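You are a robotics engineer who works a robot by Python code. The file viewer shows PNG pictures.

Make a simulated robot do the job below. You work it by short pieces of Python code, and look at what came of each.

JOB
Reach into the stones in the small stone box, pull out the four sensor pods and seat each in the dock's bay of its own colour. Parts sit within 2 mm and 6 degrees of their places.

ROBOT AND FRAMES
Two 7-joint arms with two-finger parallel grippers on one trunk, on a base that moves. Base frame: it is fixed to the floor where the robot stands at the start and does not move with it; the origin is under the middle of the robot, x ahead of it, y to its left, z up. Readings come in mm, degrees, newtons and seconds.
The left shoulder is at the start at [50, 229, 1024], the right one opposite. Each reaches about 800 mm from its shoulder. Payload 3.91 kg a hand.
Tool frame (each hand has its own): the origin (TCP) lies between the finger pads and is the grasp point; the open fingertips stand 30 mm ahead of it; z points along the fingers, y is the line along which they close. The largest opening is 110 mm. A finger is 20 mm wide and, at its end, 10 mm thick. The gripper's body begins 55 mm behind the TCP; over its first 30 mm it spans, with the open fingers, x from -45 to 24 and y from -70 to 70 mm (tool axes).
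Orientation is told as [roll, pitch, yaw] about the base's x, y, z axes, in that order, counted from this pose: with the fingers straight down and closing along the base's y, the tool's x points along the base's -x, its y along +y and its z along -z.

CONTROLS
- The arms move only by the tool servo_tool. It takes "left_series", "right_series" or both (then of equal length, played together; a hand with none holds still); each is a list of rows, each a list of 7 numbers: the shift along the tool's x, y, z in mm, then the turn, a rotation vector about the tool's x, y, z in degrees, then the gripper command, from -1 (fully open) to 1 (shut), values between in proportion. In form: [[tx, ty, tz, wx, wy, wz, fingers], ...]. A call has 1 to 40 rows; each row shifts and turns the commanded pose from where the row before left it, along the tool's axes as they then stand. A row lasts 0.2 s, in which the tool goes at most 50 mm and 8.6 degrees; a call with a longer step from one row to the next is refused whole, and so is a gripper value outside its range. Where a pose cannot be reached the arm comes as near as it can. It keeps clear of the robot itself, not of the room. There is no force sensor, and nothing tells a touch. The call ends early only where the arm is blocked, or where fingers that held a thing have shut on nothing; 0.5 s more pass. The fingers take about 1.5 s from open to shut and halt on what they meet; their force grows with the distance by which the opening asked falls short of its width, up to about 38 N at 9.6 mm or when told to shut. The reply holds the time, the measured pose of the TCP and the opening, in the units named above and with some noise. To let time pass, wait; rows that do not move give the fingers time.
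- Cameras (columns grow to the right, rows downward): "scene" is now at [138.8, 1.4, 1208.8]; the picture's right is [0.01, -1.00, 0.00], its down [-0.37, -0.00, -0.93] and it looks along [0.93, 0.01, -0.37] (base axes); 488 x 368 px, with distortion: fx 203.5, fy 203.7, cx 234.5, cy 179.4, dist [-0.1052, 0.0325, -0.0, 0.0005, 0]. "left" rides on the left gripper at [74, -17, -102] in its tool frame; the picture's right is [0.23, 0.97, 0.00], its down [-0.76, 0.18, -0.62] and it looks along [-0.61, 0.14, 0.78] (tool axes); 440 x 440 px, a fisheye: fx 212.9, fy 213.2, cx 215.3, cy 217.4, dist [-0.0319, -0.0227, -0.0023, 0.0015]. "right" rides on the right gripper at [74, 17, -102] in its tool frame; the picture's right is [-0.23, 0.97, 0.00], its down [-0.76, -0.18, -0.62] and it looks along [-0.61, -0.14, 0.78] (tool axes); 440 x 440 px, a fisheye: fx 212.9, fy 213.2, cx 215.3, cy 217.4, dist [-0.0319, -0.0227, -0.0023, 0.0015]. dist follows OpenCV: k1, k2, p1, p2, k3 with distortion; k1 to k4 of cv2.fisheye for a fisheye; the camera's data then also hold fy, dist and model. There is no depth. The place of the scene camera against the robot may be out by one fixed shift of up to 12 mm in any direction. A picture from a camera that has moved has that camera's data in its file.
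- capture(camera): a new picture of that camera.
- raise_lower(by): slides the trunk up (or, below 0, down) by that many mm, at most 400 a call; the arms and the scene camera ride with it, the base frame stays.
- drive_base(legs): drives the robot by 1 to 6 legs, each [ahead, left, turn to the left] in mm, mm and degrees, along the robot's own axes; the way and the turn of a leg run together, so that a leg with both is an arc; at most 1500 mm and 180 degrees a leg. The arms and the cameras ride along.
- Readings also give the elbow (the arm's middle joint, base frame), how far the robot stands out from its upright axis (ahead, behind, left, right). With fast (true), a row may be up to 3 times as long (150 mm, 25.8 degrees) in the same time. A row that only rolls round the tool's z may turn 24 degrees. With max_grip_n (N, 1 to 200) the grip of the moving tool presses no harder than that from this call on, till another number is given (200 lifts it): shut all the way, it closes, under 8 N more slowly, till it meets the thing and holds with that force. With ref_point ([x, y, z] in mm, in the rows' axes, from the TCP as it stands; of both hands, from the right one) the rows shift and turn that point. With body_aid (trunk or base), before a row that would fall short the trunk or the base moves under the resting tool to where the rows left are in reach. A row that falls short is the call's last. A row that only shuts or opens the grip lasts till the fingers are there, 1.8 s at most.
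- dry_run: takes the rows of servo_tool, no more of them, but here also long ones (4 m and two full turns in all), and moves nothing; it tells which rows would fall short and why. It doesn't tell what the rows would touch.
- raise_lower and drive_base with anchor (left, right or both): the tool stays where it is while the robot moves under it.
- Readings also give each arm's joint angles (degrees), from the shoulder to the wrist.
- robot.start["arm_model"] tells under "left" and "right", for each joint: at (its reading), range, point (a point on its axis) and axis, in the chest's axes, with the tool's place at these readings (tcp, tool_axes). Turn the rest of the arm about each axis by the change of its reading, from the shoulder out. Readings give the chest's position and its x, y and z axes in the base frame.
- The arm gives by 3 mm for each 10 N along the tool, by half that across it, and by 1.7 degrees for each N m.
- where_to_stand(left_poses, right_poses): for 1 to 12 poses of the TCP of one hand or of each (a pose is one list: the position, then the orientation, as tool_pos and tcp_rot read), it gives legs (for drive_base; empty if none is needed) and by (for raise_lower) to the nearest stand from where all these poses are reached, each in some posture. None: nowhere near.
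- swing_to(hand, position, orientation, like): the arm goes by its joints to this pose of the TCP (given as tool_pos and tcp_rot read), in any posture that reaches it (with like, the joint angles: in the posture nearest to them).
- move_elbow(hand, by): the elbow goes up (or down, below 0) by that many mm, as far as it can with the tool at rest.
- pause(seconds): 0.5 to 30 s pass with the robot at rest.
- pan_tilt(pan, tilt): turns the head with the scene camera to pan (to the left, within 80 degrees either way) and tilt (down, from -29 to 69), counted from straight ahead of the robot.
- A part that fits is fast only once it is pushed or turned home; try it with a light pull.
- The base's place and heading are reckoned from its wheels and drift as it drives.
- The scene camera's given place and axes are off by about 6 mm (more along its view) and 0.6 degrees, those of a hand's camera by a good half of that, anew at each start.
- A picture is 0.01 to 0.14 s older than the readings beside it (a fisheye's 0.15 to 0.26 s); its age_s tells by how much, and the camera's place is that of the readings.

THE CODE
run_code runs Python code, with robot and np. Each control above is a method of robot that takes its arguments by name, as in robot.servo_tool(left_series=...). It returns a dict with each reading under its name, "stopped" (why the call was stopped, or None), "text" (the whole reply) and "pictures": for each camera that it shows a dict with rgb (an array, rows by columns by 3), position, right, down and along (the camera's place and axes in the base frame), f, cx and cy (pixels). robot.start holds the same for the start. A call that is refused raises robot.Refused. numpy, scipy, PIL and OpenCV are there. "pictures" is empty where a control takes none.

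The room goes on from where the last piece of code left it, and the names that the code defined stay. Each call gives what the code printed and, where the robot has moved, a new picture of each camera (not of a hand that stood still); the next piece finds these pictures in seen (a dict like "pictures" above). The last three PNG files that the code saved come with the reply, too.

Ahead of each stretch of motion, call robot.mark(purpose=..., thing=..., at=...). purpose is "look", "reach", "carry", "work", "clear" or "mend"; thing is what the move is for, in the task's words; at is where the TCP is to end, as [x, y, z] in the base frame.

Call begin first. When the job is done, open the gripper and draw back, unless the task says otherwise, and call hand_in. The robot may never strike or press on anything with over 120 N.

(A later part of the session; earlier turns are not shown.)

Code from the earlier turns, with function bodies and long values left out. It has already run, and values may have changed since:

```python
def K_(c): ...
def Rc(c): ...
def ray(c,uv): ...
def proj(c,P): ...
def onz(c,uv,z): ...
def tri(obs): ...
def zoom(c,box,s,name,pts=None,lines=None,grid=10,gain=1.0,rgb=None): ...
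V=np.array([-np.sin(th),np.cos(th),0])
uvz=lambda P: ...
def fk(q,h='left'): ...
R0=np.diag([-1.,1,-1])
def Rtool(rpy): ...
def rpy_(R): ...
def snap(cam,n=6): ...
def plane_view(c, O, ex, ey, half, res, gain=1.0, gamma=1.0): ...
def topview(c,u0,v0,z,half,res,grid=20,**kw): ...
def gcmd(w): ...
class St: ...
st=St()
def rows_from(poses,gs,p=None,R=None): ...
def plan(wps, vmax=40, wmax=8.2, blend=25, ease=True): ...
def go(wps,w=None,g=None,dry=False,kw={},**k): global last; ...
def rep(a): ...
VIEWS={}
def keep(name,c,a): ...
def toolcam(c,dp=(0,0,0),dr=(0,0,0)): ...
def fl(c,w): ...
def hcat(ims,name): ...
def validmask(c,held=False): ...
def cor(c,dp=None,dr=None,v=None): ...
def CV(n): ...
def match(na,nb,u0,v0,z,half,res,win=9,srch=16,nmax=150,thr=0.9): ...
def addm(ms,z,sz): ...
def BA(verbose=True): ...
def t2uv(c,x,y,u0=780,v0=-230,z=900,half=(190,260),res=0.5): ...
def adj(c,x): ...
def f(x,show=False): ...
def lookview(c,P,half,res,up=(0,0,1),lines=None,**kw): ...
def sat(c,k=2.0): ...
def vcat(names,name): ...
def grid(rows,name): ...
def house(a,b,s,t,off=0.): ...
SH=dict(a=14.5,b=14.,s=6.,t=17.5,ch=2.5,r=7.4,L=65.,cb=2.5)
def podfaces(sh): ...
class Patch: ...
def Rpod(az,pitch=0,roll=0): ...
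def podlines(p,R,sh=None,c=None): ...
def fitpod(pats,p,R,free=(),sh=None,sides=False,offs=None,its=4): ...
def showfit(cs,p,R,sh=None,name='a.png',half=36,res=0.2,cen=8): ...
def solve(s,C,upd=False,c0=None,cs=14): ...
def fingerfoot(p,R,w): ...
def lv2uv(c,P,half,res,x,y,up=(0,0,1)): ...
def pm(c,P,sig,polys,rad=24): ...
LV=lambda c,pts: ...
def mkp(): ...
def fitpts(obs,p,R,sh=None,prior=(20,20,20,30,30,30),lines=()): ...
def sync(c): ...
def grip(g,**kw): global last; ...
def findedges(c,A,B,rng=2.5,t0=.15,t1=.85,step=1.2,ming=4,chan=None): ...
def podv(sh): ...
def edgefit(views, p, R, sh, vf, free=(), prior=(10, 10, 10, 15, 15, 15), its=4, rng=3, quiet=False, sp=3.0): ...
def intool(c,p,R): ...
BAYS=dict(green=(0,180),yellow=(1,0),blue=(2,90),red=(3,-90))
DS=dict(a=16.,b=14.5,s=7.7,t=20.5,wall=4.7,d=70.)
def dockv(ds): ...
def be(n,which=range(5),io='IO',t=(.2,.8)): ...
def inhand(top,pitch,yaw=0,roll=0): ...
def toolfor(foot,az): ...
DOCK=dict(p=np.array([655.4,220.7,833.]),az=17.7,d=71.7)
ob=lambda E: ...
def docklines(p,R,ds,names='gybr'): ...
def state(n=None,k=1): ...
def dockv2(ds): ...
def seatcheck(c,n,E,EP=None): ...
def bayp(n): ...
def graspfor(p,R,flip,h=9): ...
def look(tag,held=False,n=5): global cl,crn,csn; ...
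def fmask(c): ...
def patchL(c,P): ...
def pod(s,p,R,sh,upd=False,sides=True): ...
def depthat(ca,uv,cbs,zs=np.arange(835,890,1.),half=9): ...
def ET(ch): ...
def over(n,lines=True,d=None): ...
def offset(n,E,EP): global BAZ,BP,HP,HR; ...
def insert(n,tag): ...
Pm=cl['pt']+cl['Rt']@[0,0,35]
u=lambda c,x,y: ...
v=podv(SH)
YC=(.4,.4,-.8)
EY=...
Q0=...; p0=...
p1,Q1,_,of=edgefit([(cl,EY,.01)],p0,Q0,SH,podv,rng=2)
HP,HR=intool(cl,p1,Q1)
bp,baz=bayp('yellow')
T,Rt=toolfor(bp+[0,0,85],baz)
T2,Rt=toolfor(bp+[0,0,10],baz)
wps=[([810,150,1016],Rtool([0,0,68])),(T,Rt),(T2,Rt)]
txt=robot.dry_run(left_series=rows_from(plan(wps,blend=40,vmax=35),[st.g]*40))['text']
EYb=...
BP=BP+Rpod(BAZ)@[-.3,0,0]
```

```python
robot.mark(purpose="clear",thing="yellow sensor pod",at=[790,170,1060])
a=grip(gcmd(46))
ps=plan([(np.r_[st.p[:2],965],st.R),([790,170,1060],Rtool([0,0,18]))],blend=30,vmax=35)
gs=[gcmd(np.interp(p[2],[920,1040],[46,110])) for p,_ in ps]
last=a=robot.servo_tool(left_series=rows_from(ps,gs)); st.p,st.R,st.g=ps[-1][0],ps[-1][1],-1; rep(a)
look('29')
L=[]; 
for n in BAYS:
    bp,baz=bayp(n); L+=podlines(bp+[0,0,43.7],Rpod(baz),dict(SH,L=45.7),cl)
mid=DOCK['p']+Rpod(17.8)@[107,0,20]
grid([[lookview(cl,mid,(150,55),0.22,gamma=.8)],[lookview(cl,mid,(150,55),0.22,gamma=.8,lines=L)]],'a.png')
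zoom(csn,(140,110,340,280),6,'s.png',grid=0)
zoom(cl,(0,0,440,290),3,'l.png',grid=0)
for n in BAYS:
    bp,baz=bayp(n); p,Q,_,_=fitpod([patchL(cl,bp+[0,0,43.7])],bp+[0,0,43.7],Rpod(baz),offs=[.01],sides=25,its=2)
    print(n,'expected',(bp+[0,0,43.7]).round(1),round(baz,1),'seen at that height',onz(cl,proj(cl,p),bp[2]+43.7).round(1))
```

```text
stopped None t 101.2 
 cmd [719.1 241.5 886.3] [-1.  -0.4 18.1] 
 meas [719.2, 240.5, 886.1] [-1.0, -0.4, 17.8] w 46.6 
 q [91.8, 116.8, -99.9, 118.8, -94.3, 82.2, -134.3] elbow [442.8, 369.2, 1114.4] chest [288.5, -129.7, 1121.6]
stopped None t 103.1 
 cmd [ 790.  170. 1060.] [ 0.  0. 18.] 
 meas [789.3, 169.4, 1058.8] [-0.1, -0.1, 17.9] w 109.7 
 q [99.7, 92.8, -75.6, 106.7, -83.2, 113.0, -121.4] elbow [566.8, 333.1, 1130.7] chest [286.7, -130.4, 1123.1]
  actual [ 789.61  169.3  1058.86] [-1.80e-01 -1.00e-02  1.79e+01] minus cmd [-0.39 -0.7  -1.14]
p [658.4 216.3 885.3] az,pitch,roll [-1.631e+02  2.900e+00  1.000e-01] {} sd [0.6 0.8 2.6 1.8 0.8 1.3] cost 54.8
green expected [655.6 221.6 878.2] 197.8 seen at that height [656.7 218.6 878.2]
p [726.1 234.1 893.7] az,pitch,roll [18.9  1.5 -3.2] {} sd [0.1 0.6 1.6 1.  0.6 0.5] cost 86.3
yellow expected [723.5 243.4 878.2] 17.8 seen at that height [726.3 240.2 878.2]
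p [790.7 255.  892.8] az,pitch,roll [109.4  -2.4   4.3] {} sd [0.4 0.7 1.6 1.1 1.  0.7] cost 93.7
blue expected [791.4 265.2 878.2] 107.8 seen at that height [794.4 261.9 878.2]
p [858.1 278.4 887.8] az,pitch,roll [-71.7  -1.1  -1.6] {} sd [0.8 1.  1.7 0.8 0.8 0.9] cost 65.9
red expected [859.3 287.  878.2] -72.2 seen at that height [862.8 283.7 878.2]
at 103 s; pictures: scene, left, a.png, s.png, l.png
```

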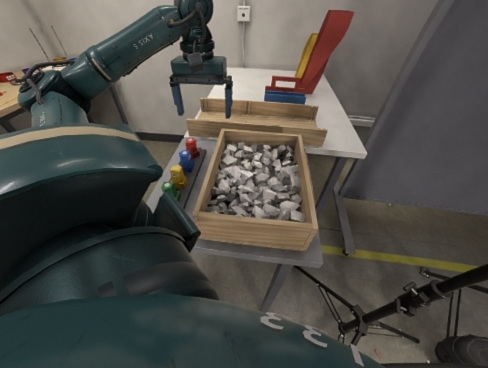

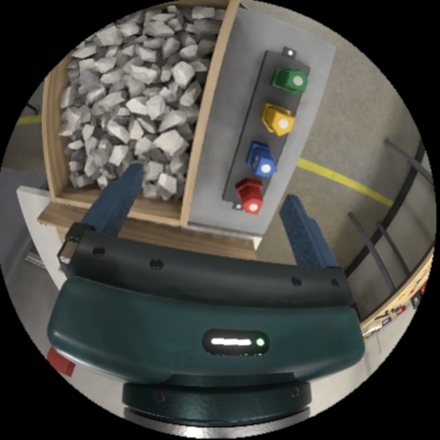

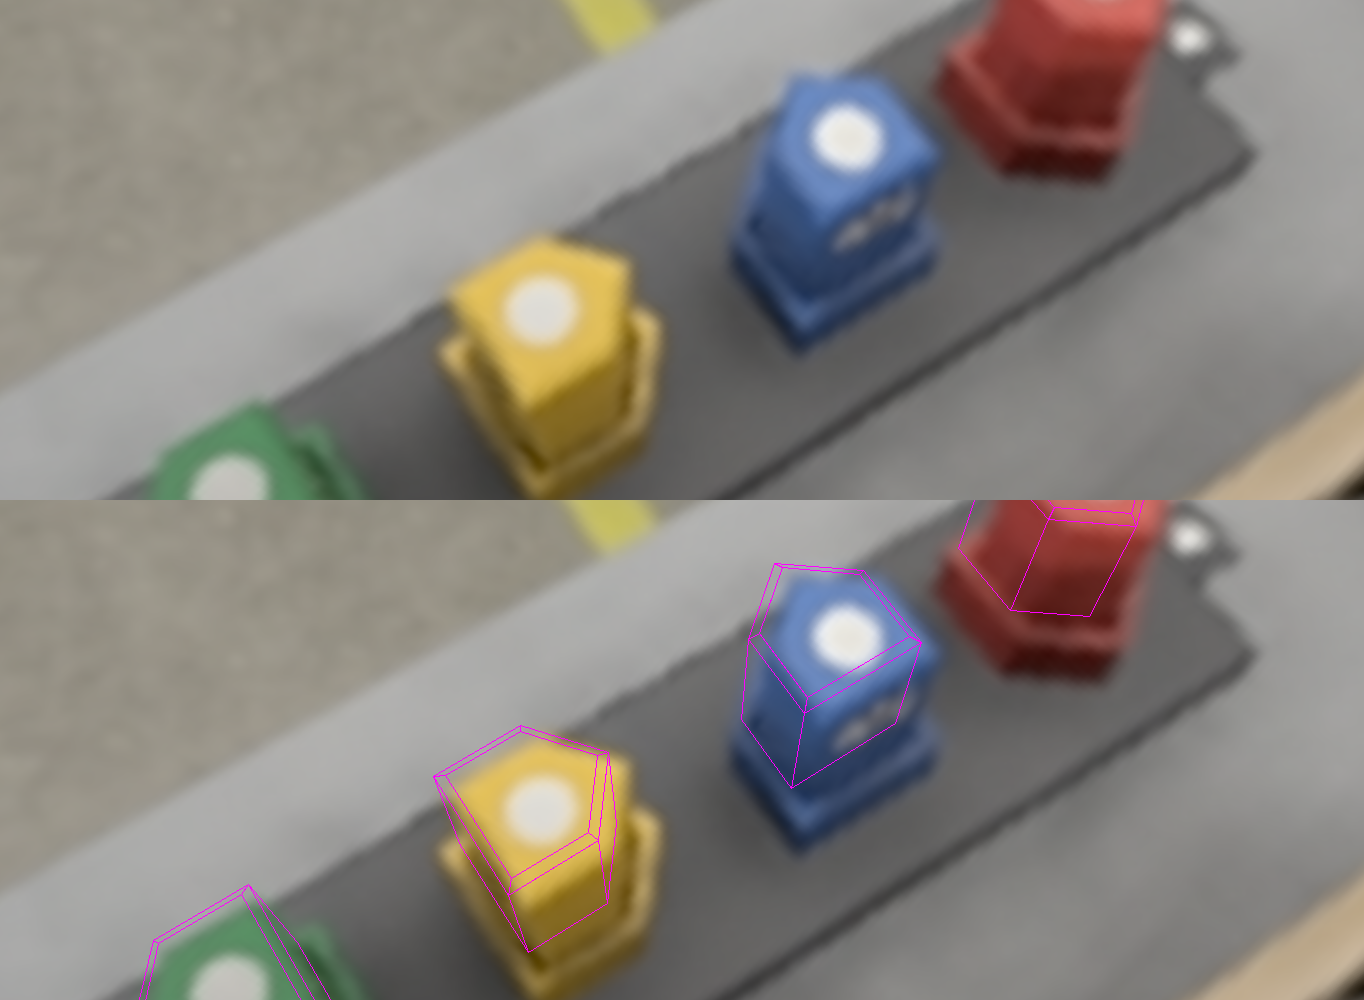

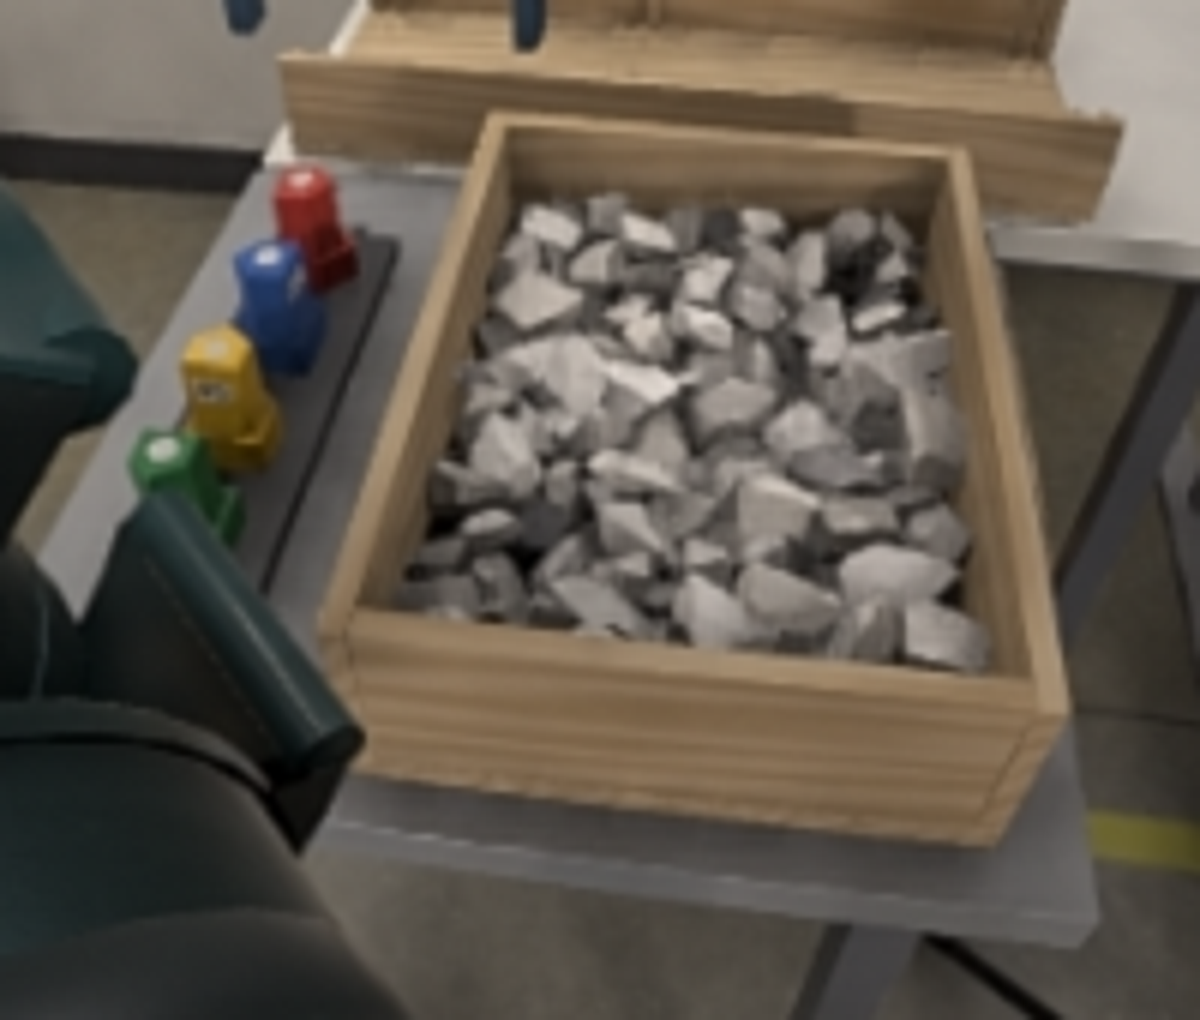

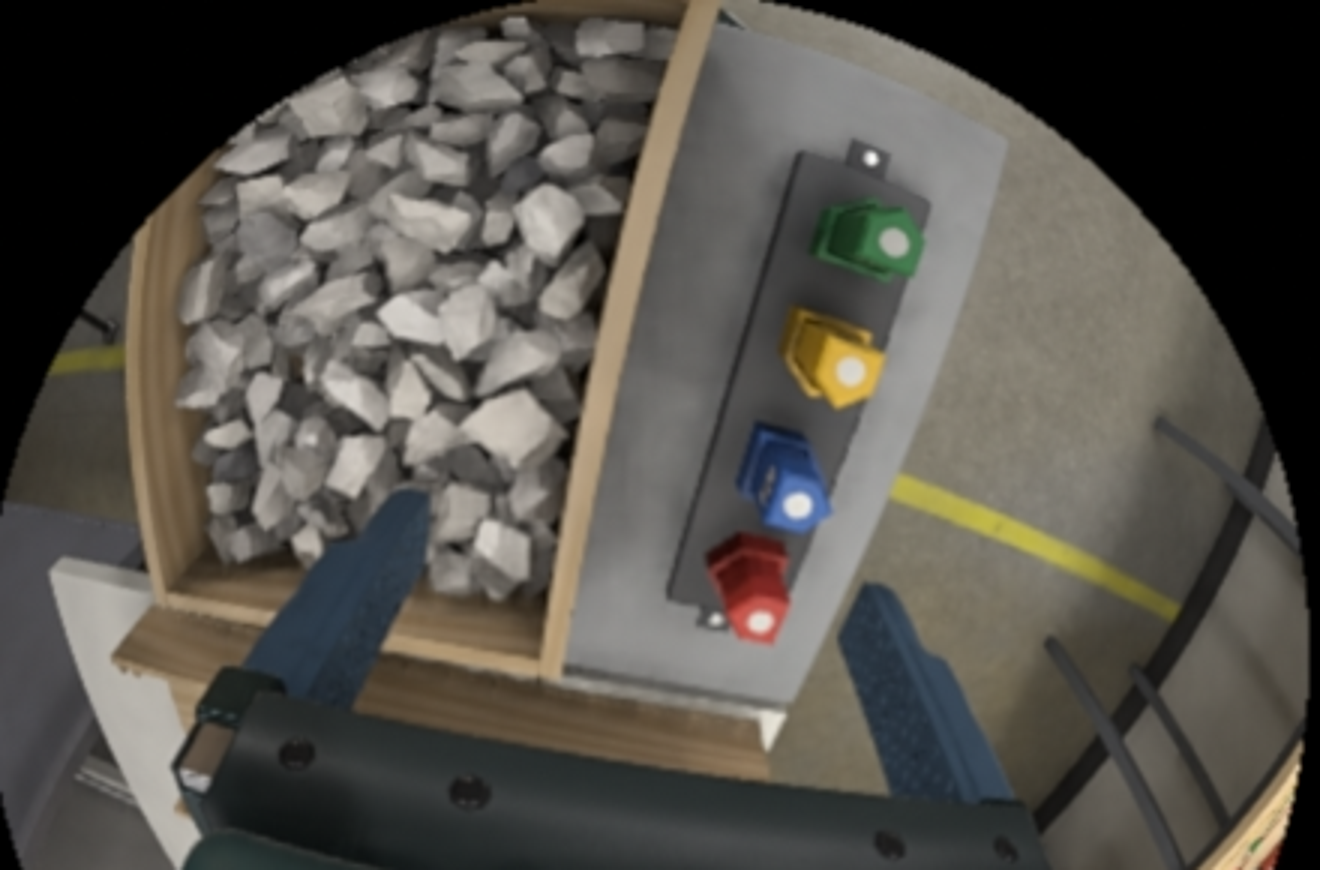

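```python
look('30',n=6)
E=ob(be('g',(3,))+be('y',(0,))+be('b',(4,3))+be('r',(1,2)))+[('gO2','gO3',.5,.9),('yO4','yO0',.5,.9),('yO1','yO2',.1,.4),('gO4','gO0',.1,.4)]
d,Rd,_,_=edgefit([(cl,E,.01)],DOCK['p']+[2.5,-3,0],Rpod(17.8),dict(DS,d=71.3),dockv,prior=(3,3,3,.2,.2,1),rng=1.5)
L=docklines(d,Rd,dict(DS,d=71.3))
for n,(k,an) in BAYS.items():
    top=d+Rd@[k*71.3,0,43.7]; R_=Rd@Rpod(an); L+=podlines(top,R_,dict(SH,L=45.7),cl)
    u0=proj(cl,top+R_@[-1.9,0,0]); x0,y0=np.round(u0).astype(int); w=cl['rgb'][y0-7:y0+8,x0-7:x0+8].min(2); Y,X=np.mgrid[y0-7:y0+8,x0-7:x0+8]
    w=np.clip(w-0.75*w.max(),0,None)*(np.hypot(X-u0[0],Y-u0[1])<7); uv=((w*X).sum()/w.sum(),(w*Y).sum()/w.sum())
    print(n,'top offset from its place',(R_.T@(onz(cl,uv,top[2])-top)-[-1.9,0,0]).round(2))
mid=d+Rd@[107,0,20]
grid([[lookview(cl,mid,(150,50),0.22,gamma=.8,up=V)],[lookview(cl,mid,(150,50),0.22,gamma=.8,lines=L,up=V)]],'a.png')
zoom(crn,(140,0,440,290),4,'r.png',grid=0,gain=1.3)
```

```text
actual [ 789.61  169.3  1058.86] [-1.80e-01 -1.00e-02  1.79e+01] minus cmd [-0.39 -0.7  -1.14]
p [657.63 217.77 837.32] az,pitch,roll [ 1.73e+01  0.00e+00 -1.00e-02] {} sd [0.18 0.33 0.92 0.2  0.19 0.12]
   0:gO3-gO4 0.04/0.11 0:yO0-yO1 -0.19/0.12 0:bO4-bO0 -0.20/0.14 0:bO3-bO4 -0.00/0.06 0:rO1-rO2 0.10/0.11 0:rO2-rO3 0.10/0.12 0:gO2-gO3 1.02/0.59 0:yO4-yO0 0.09/0.34 0:yO1-yO2 0.31/0.09 0:gO4-gO0 -0.09/0.14 
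   offs [[-0.0, -0.0, 0.0]]
green top offset from its place [ 0.25 -0.13  0.  ]
yellow top offset from its place [ 0.53 -0.03 -0.  ]
blue top offset from its place [ 0.36 -0.01 -0.  ]
red top offset from its place [-0.87 -0.05  0.  ]
at 103 s; pictures: a.png, r.png
```

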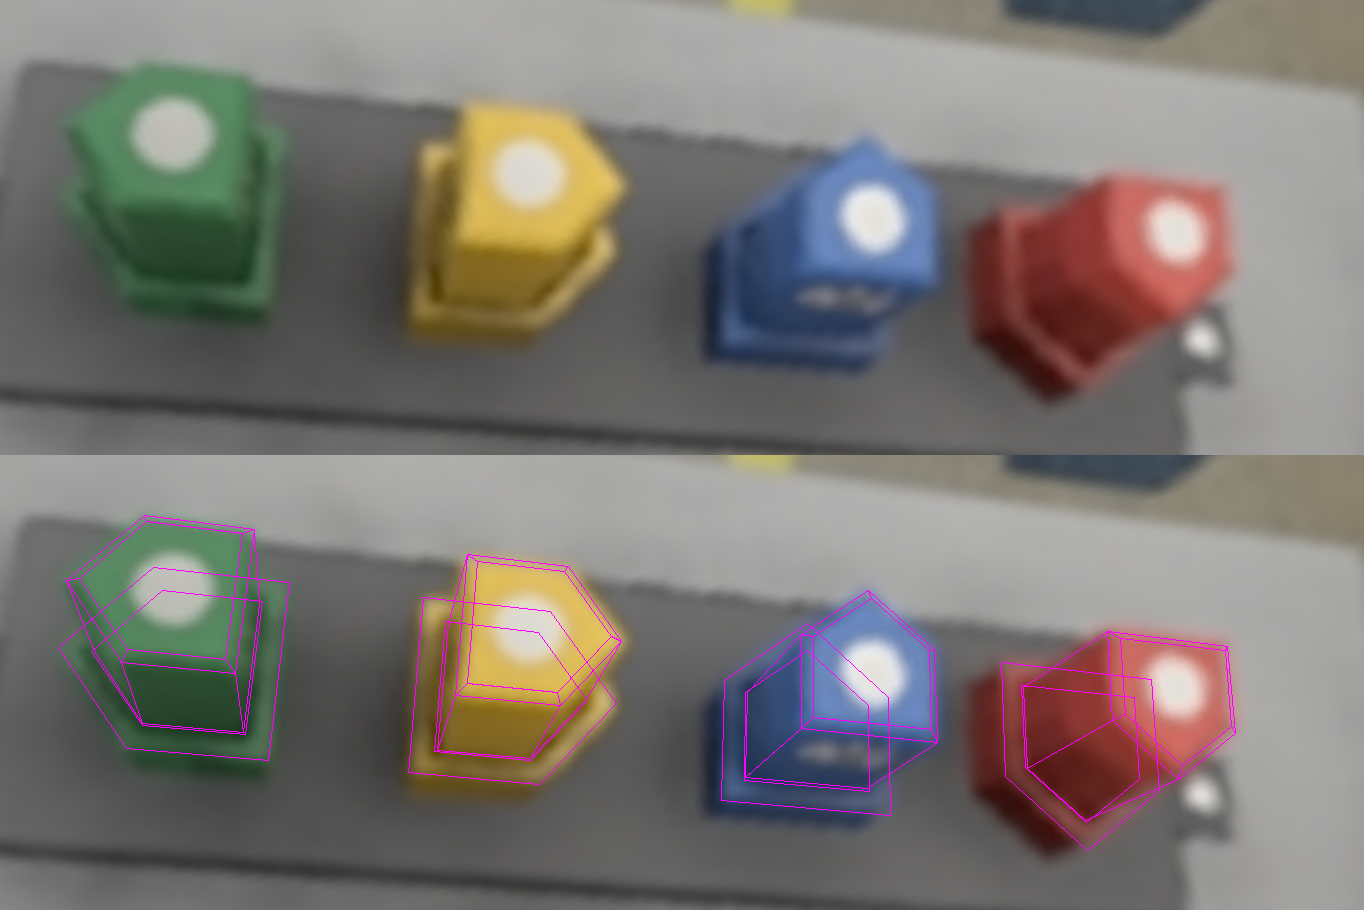

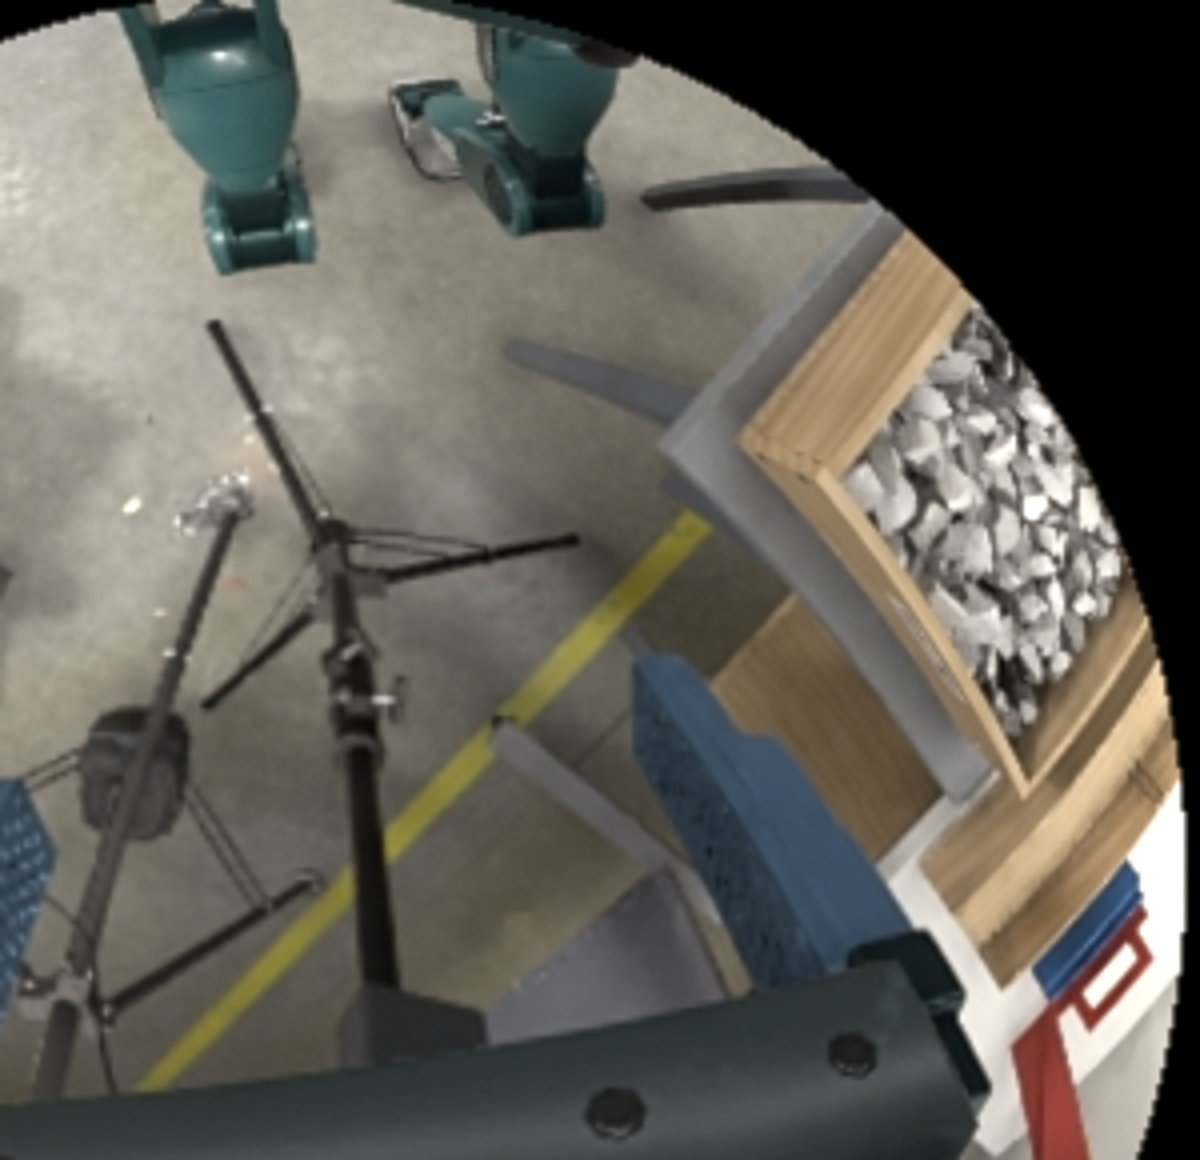

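Request:
hand_in()

```text
Handed in.
```

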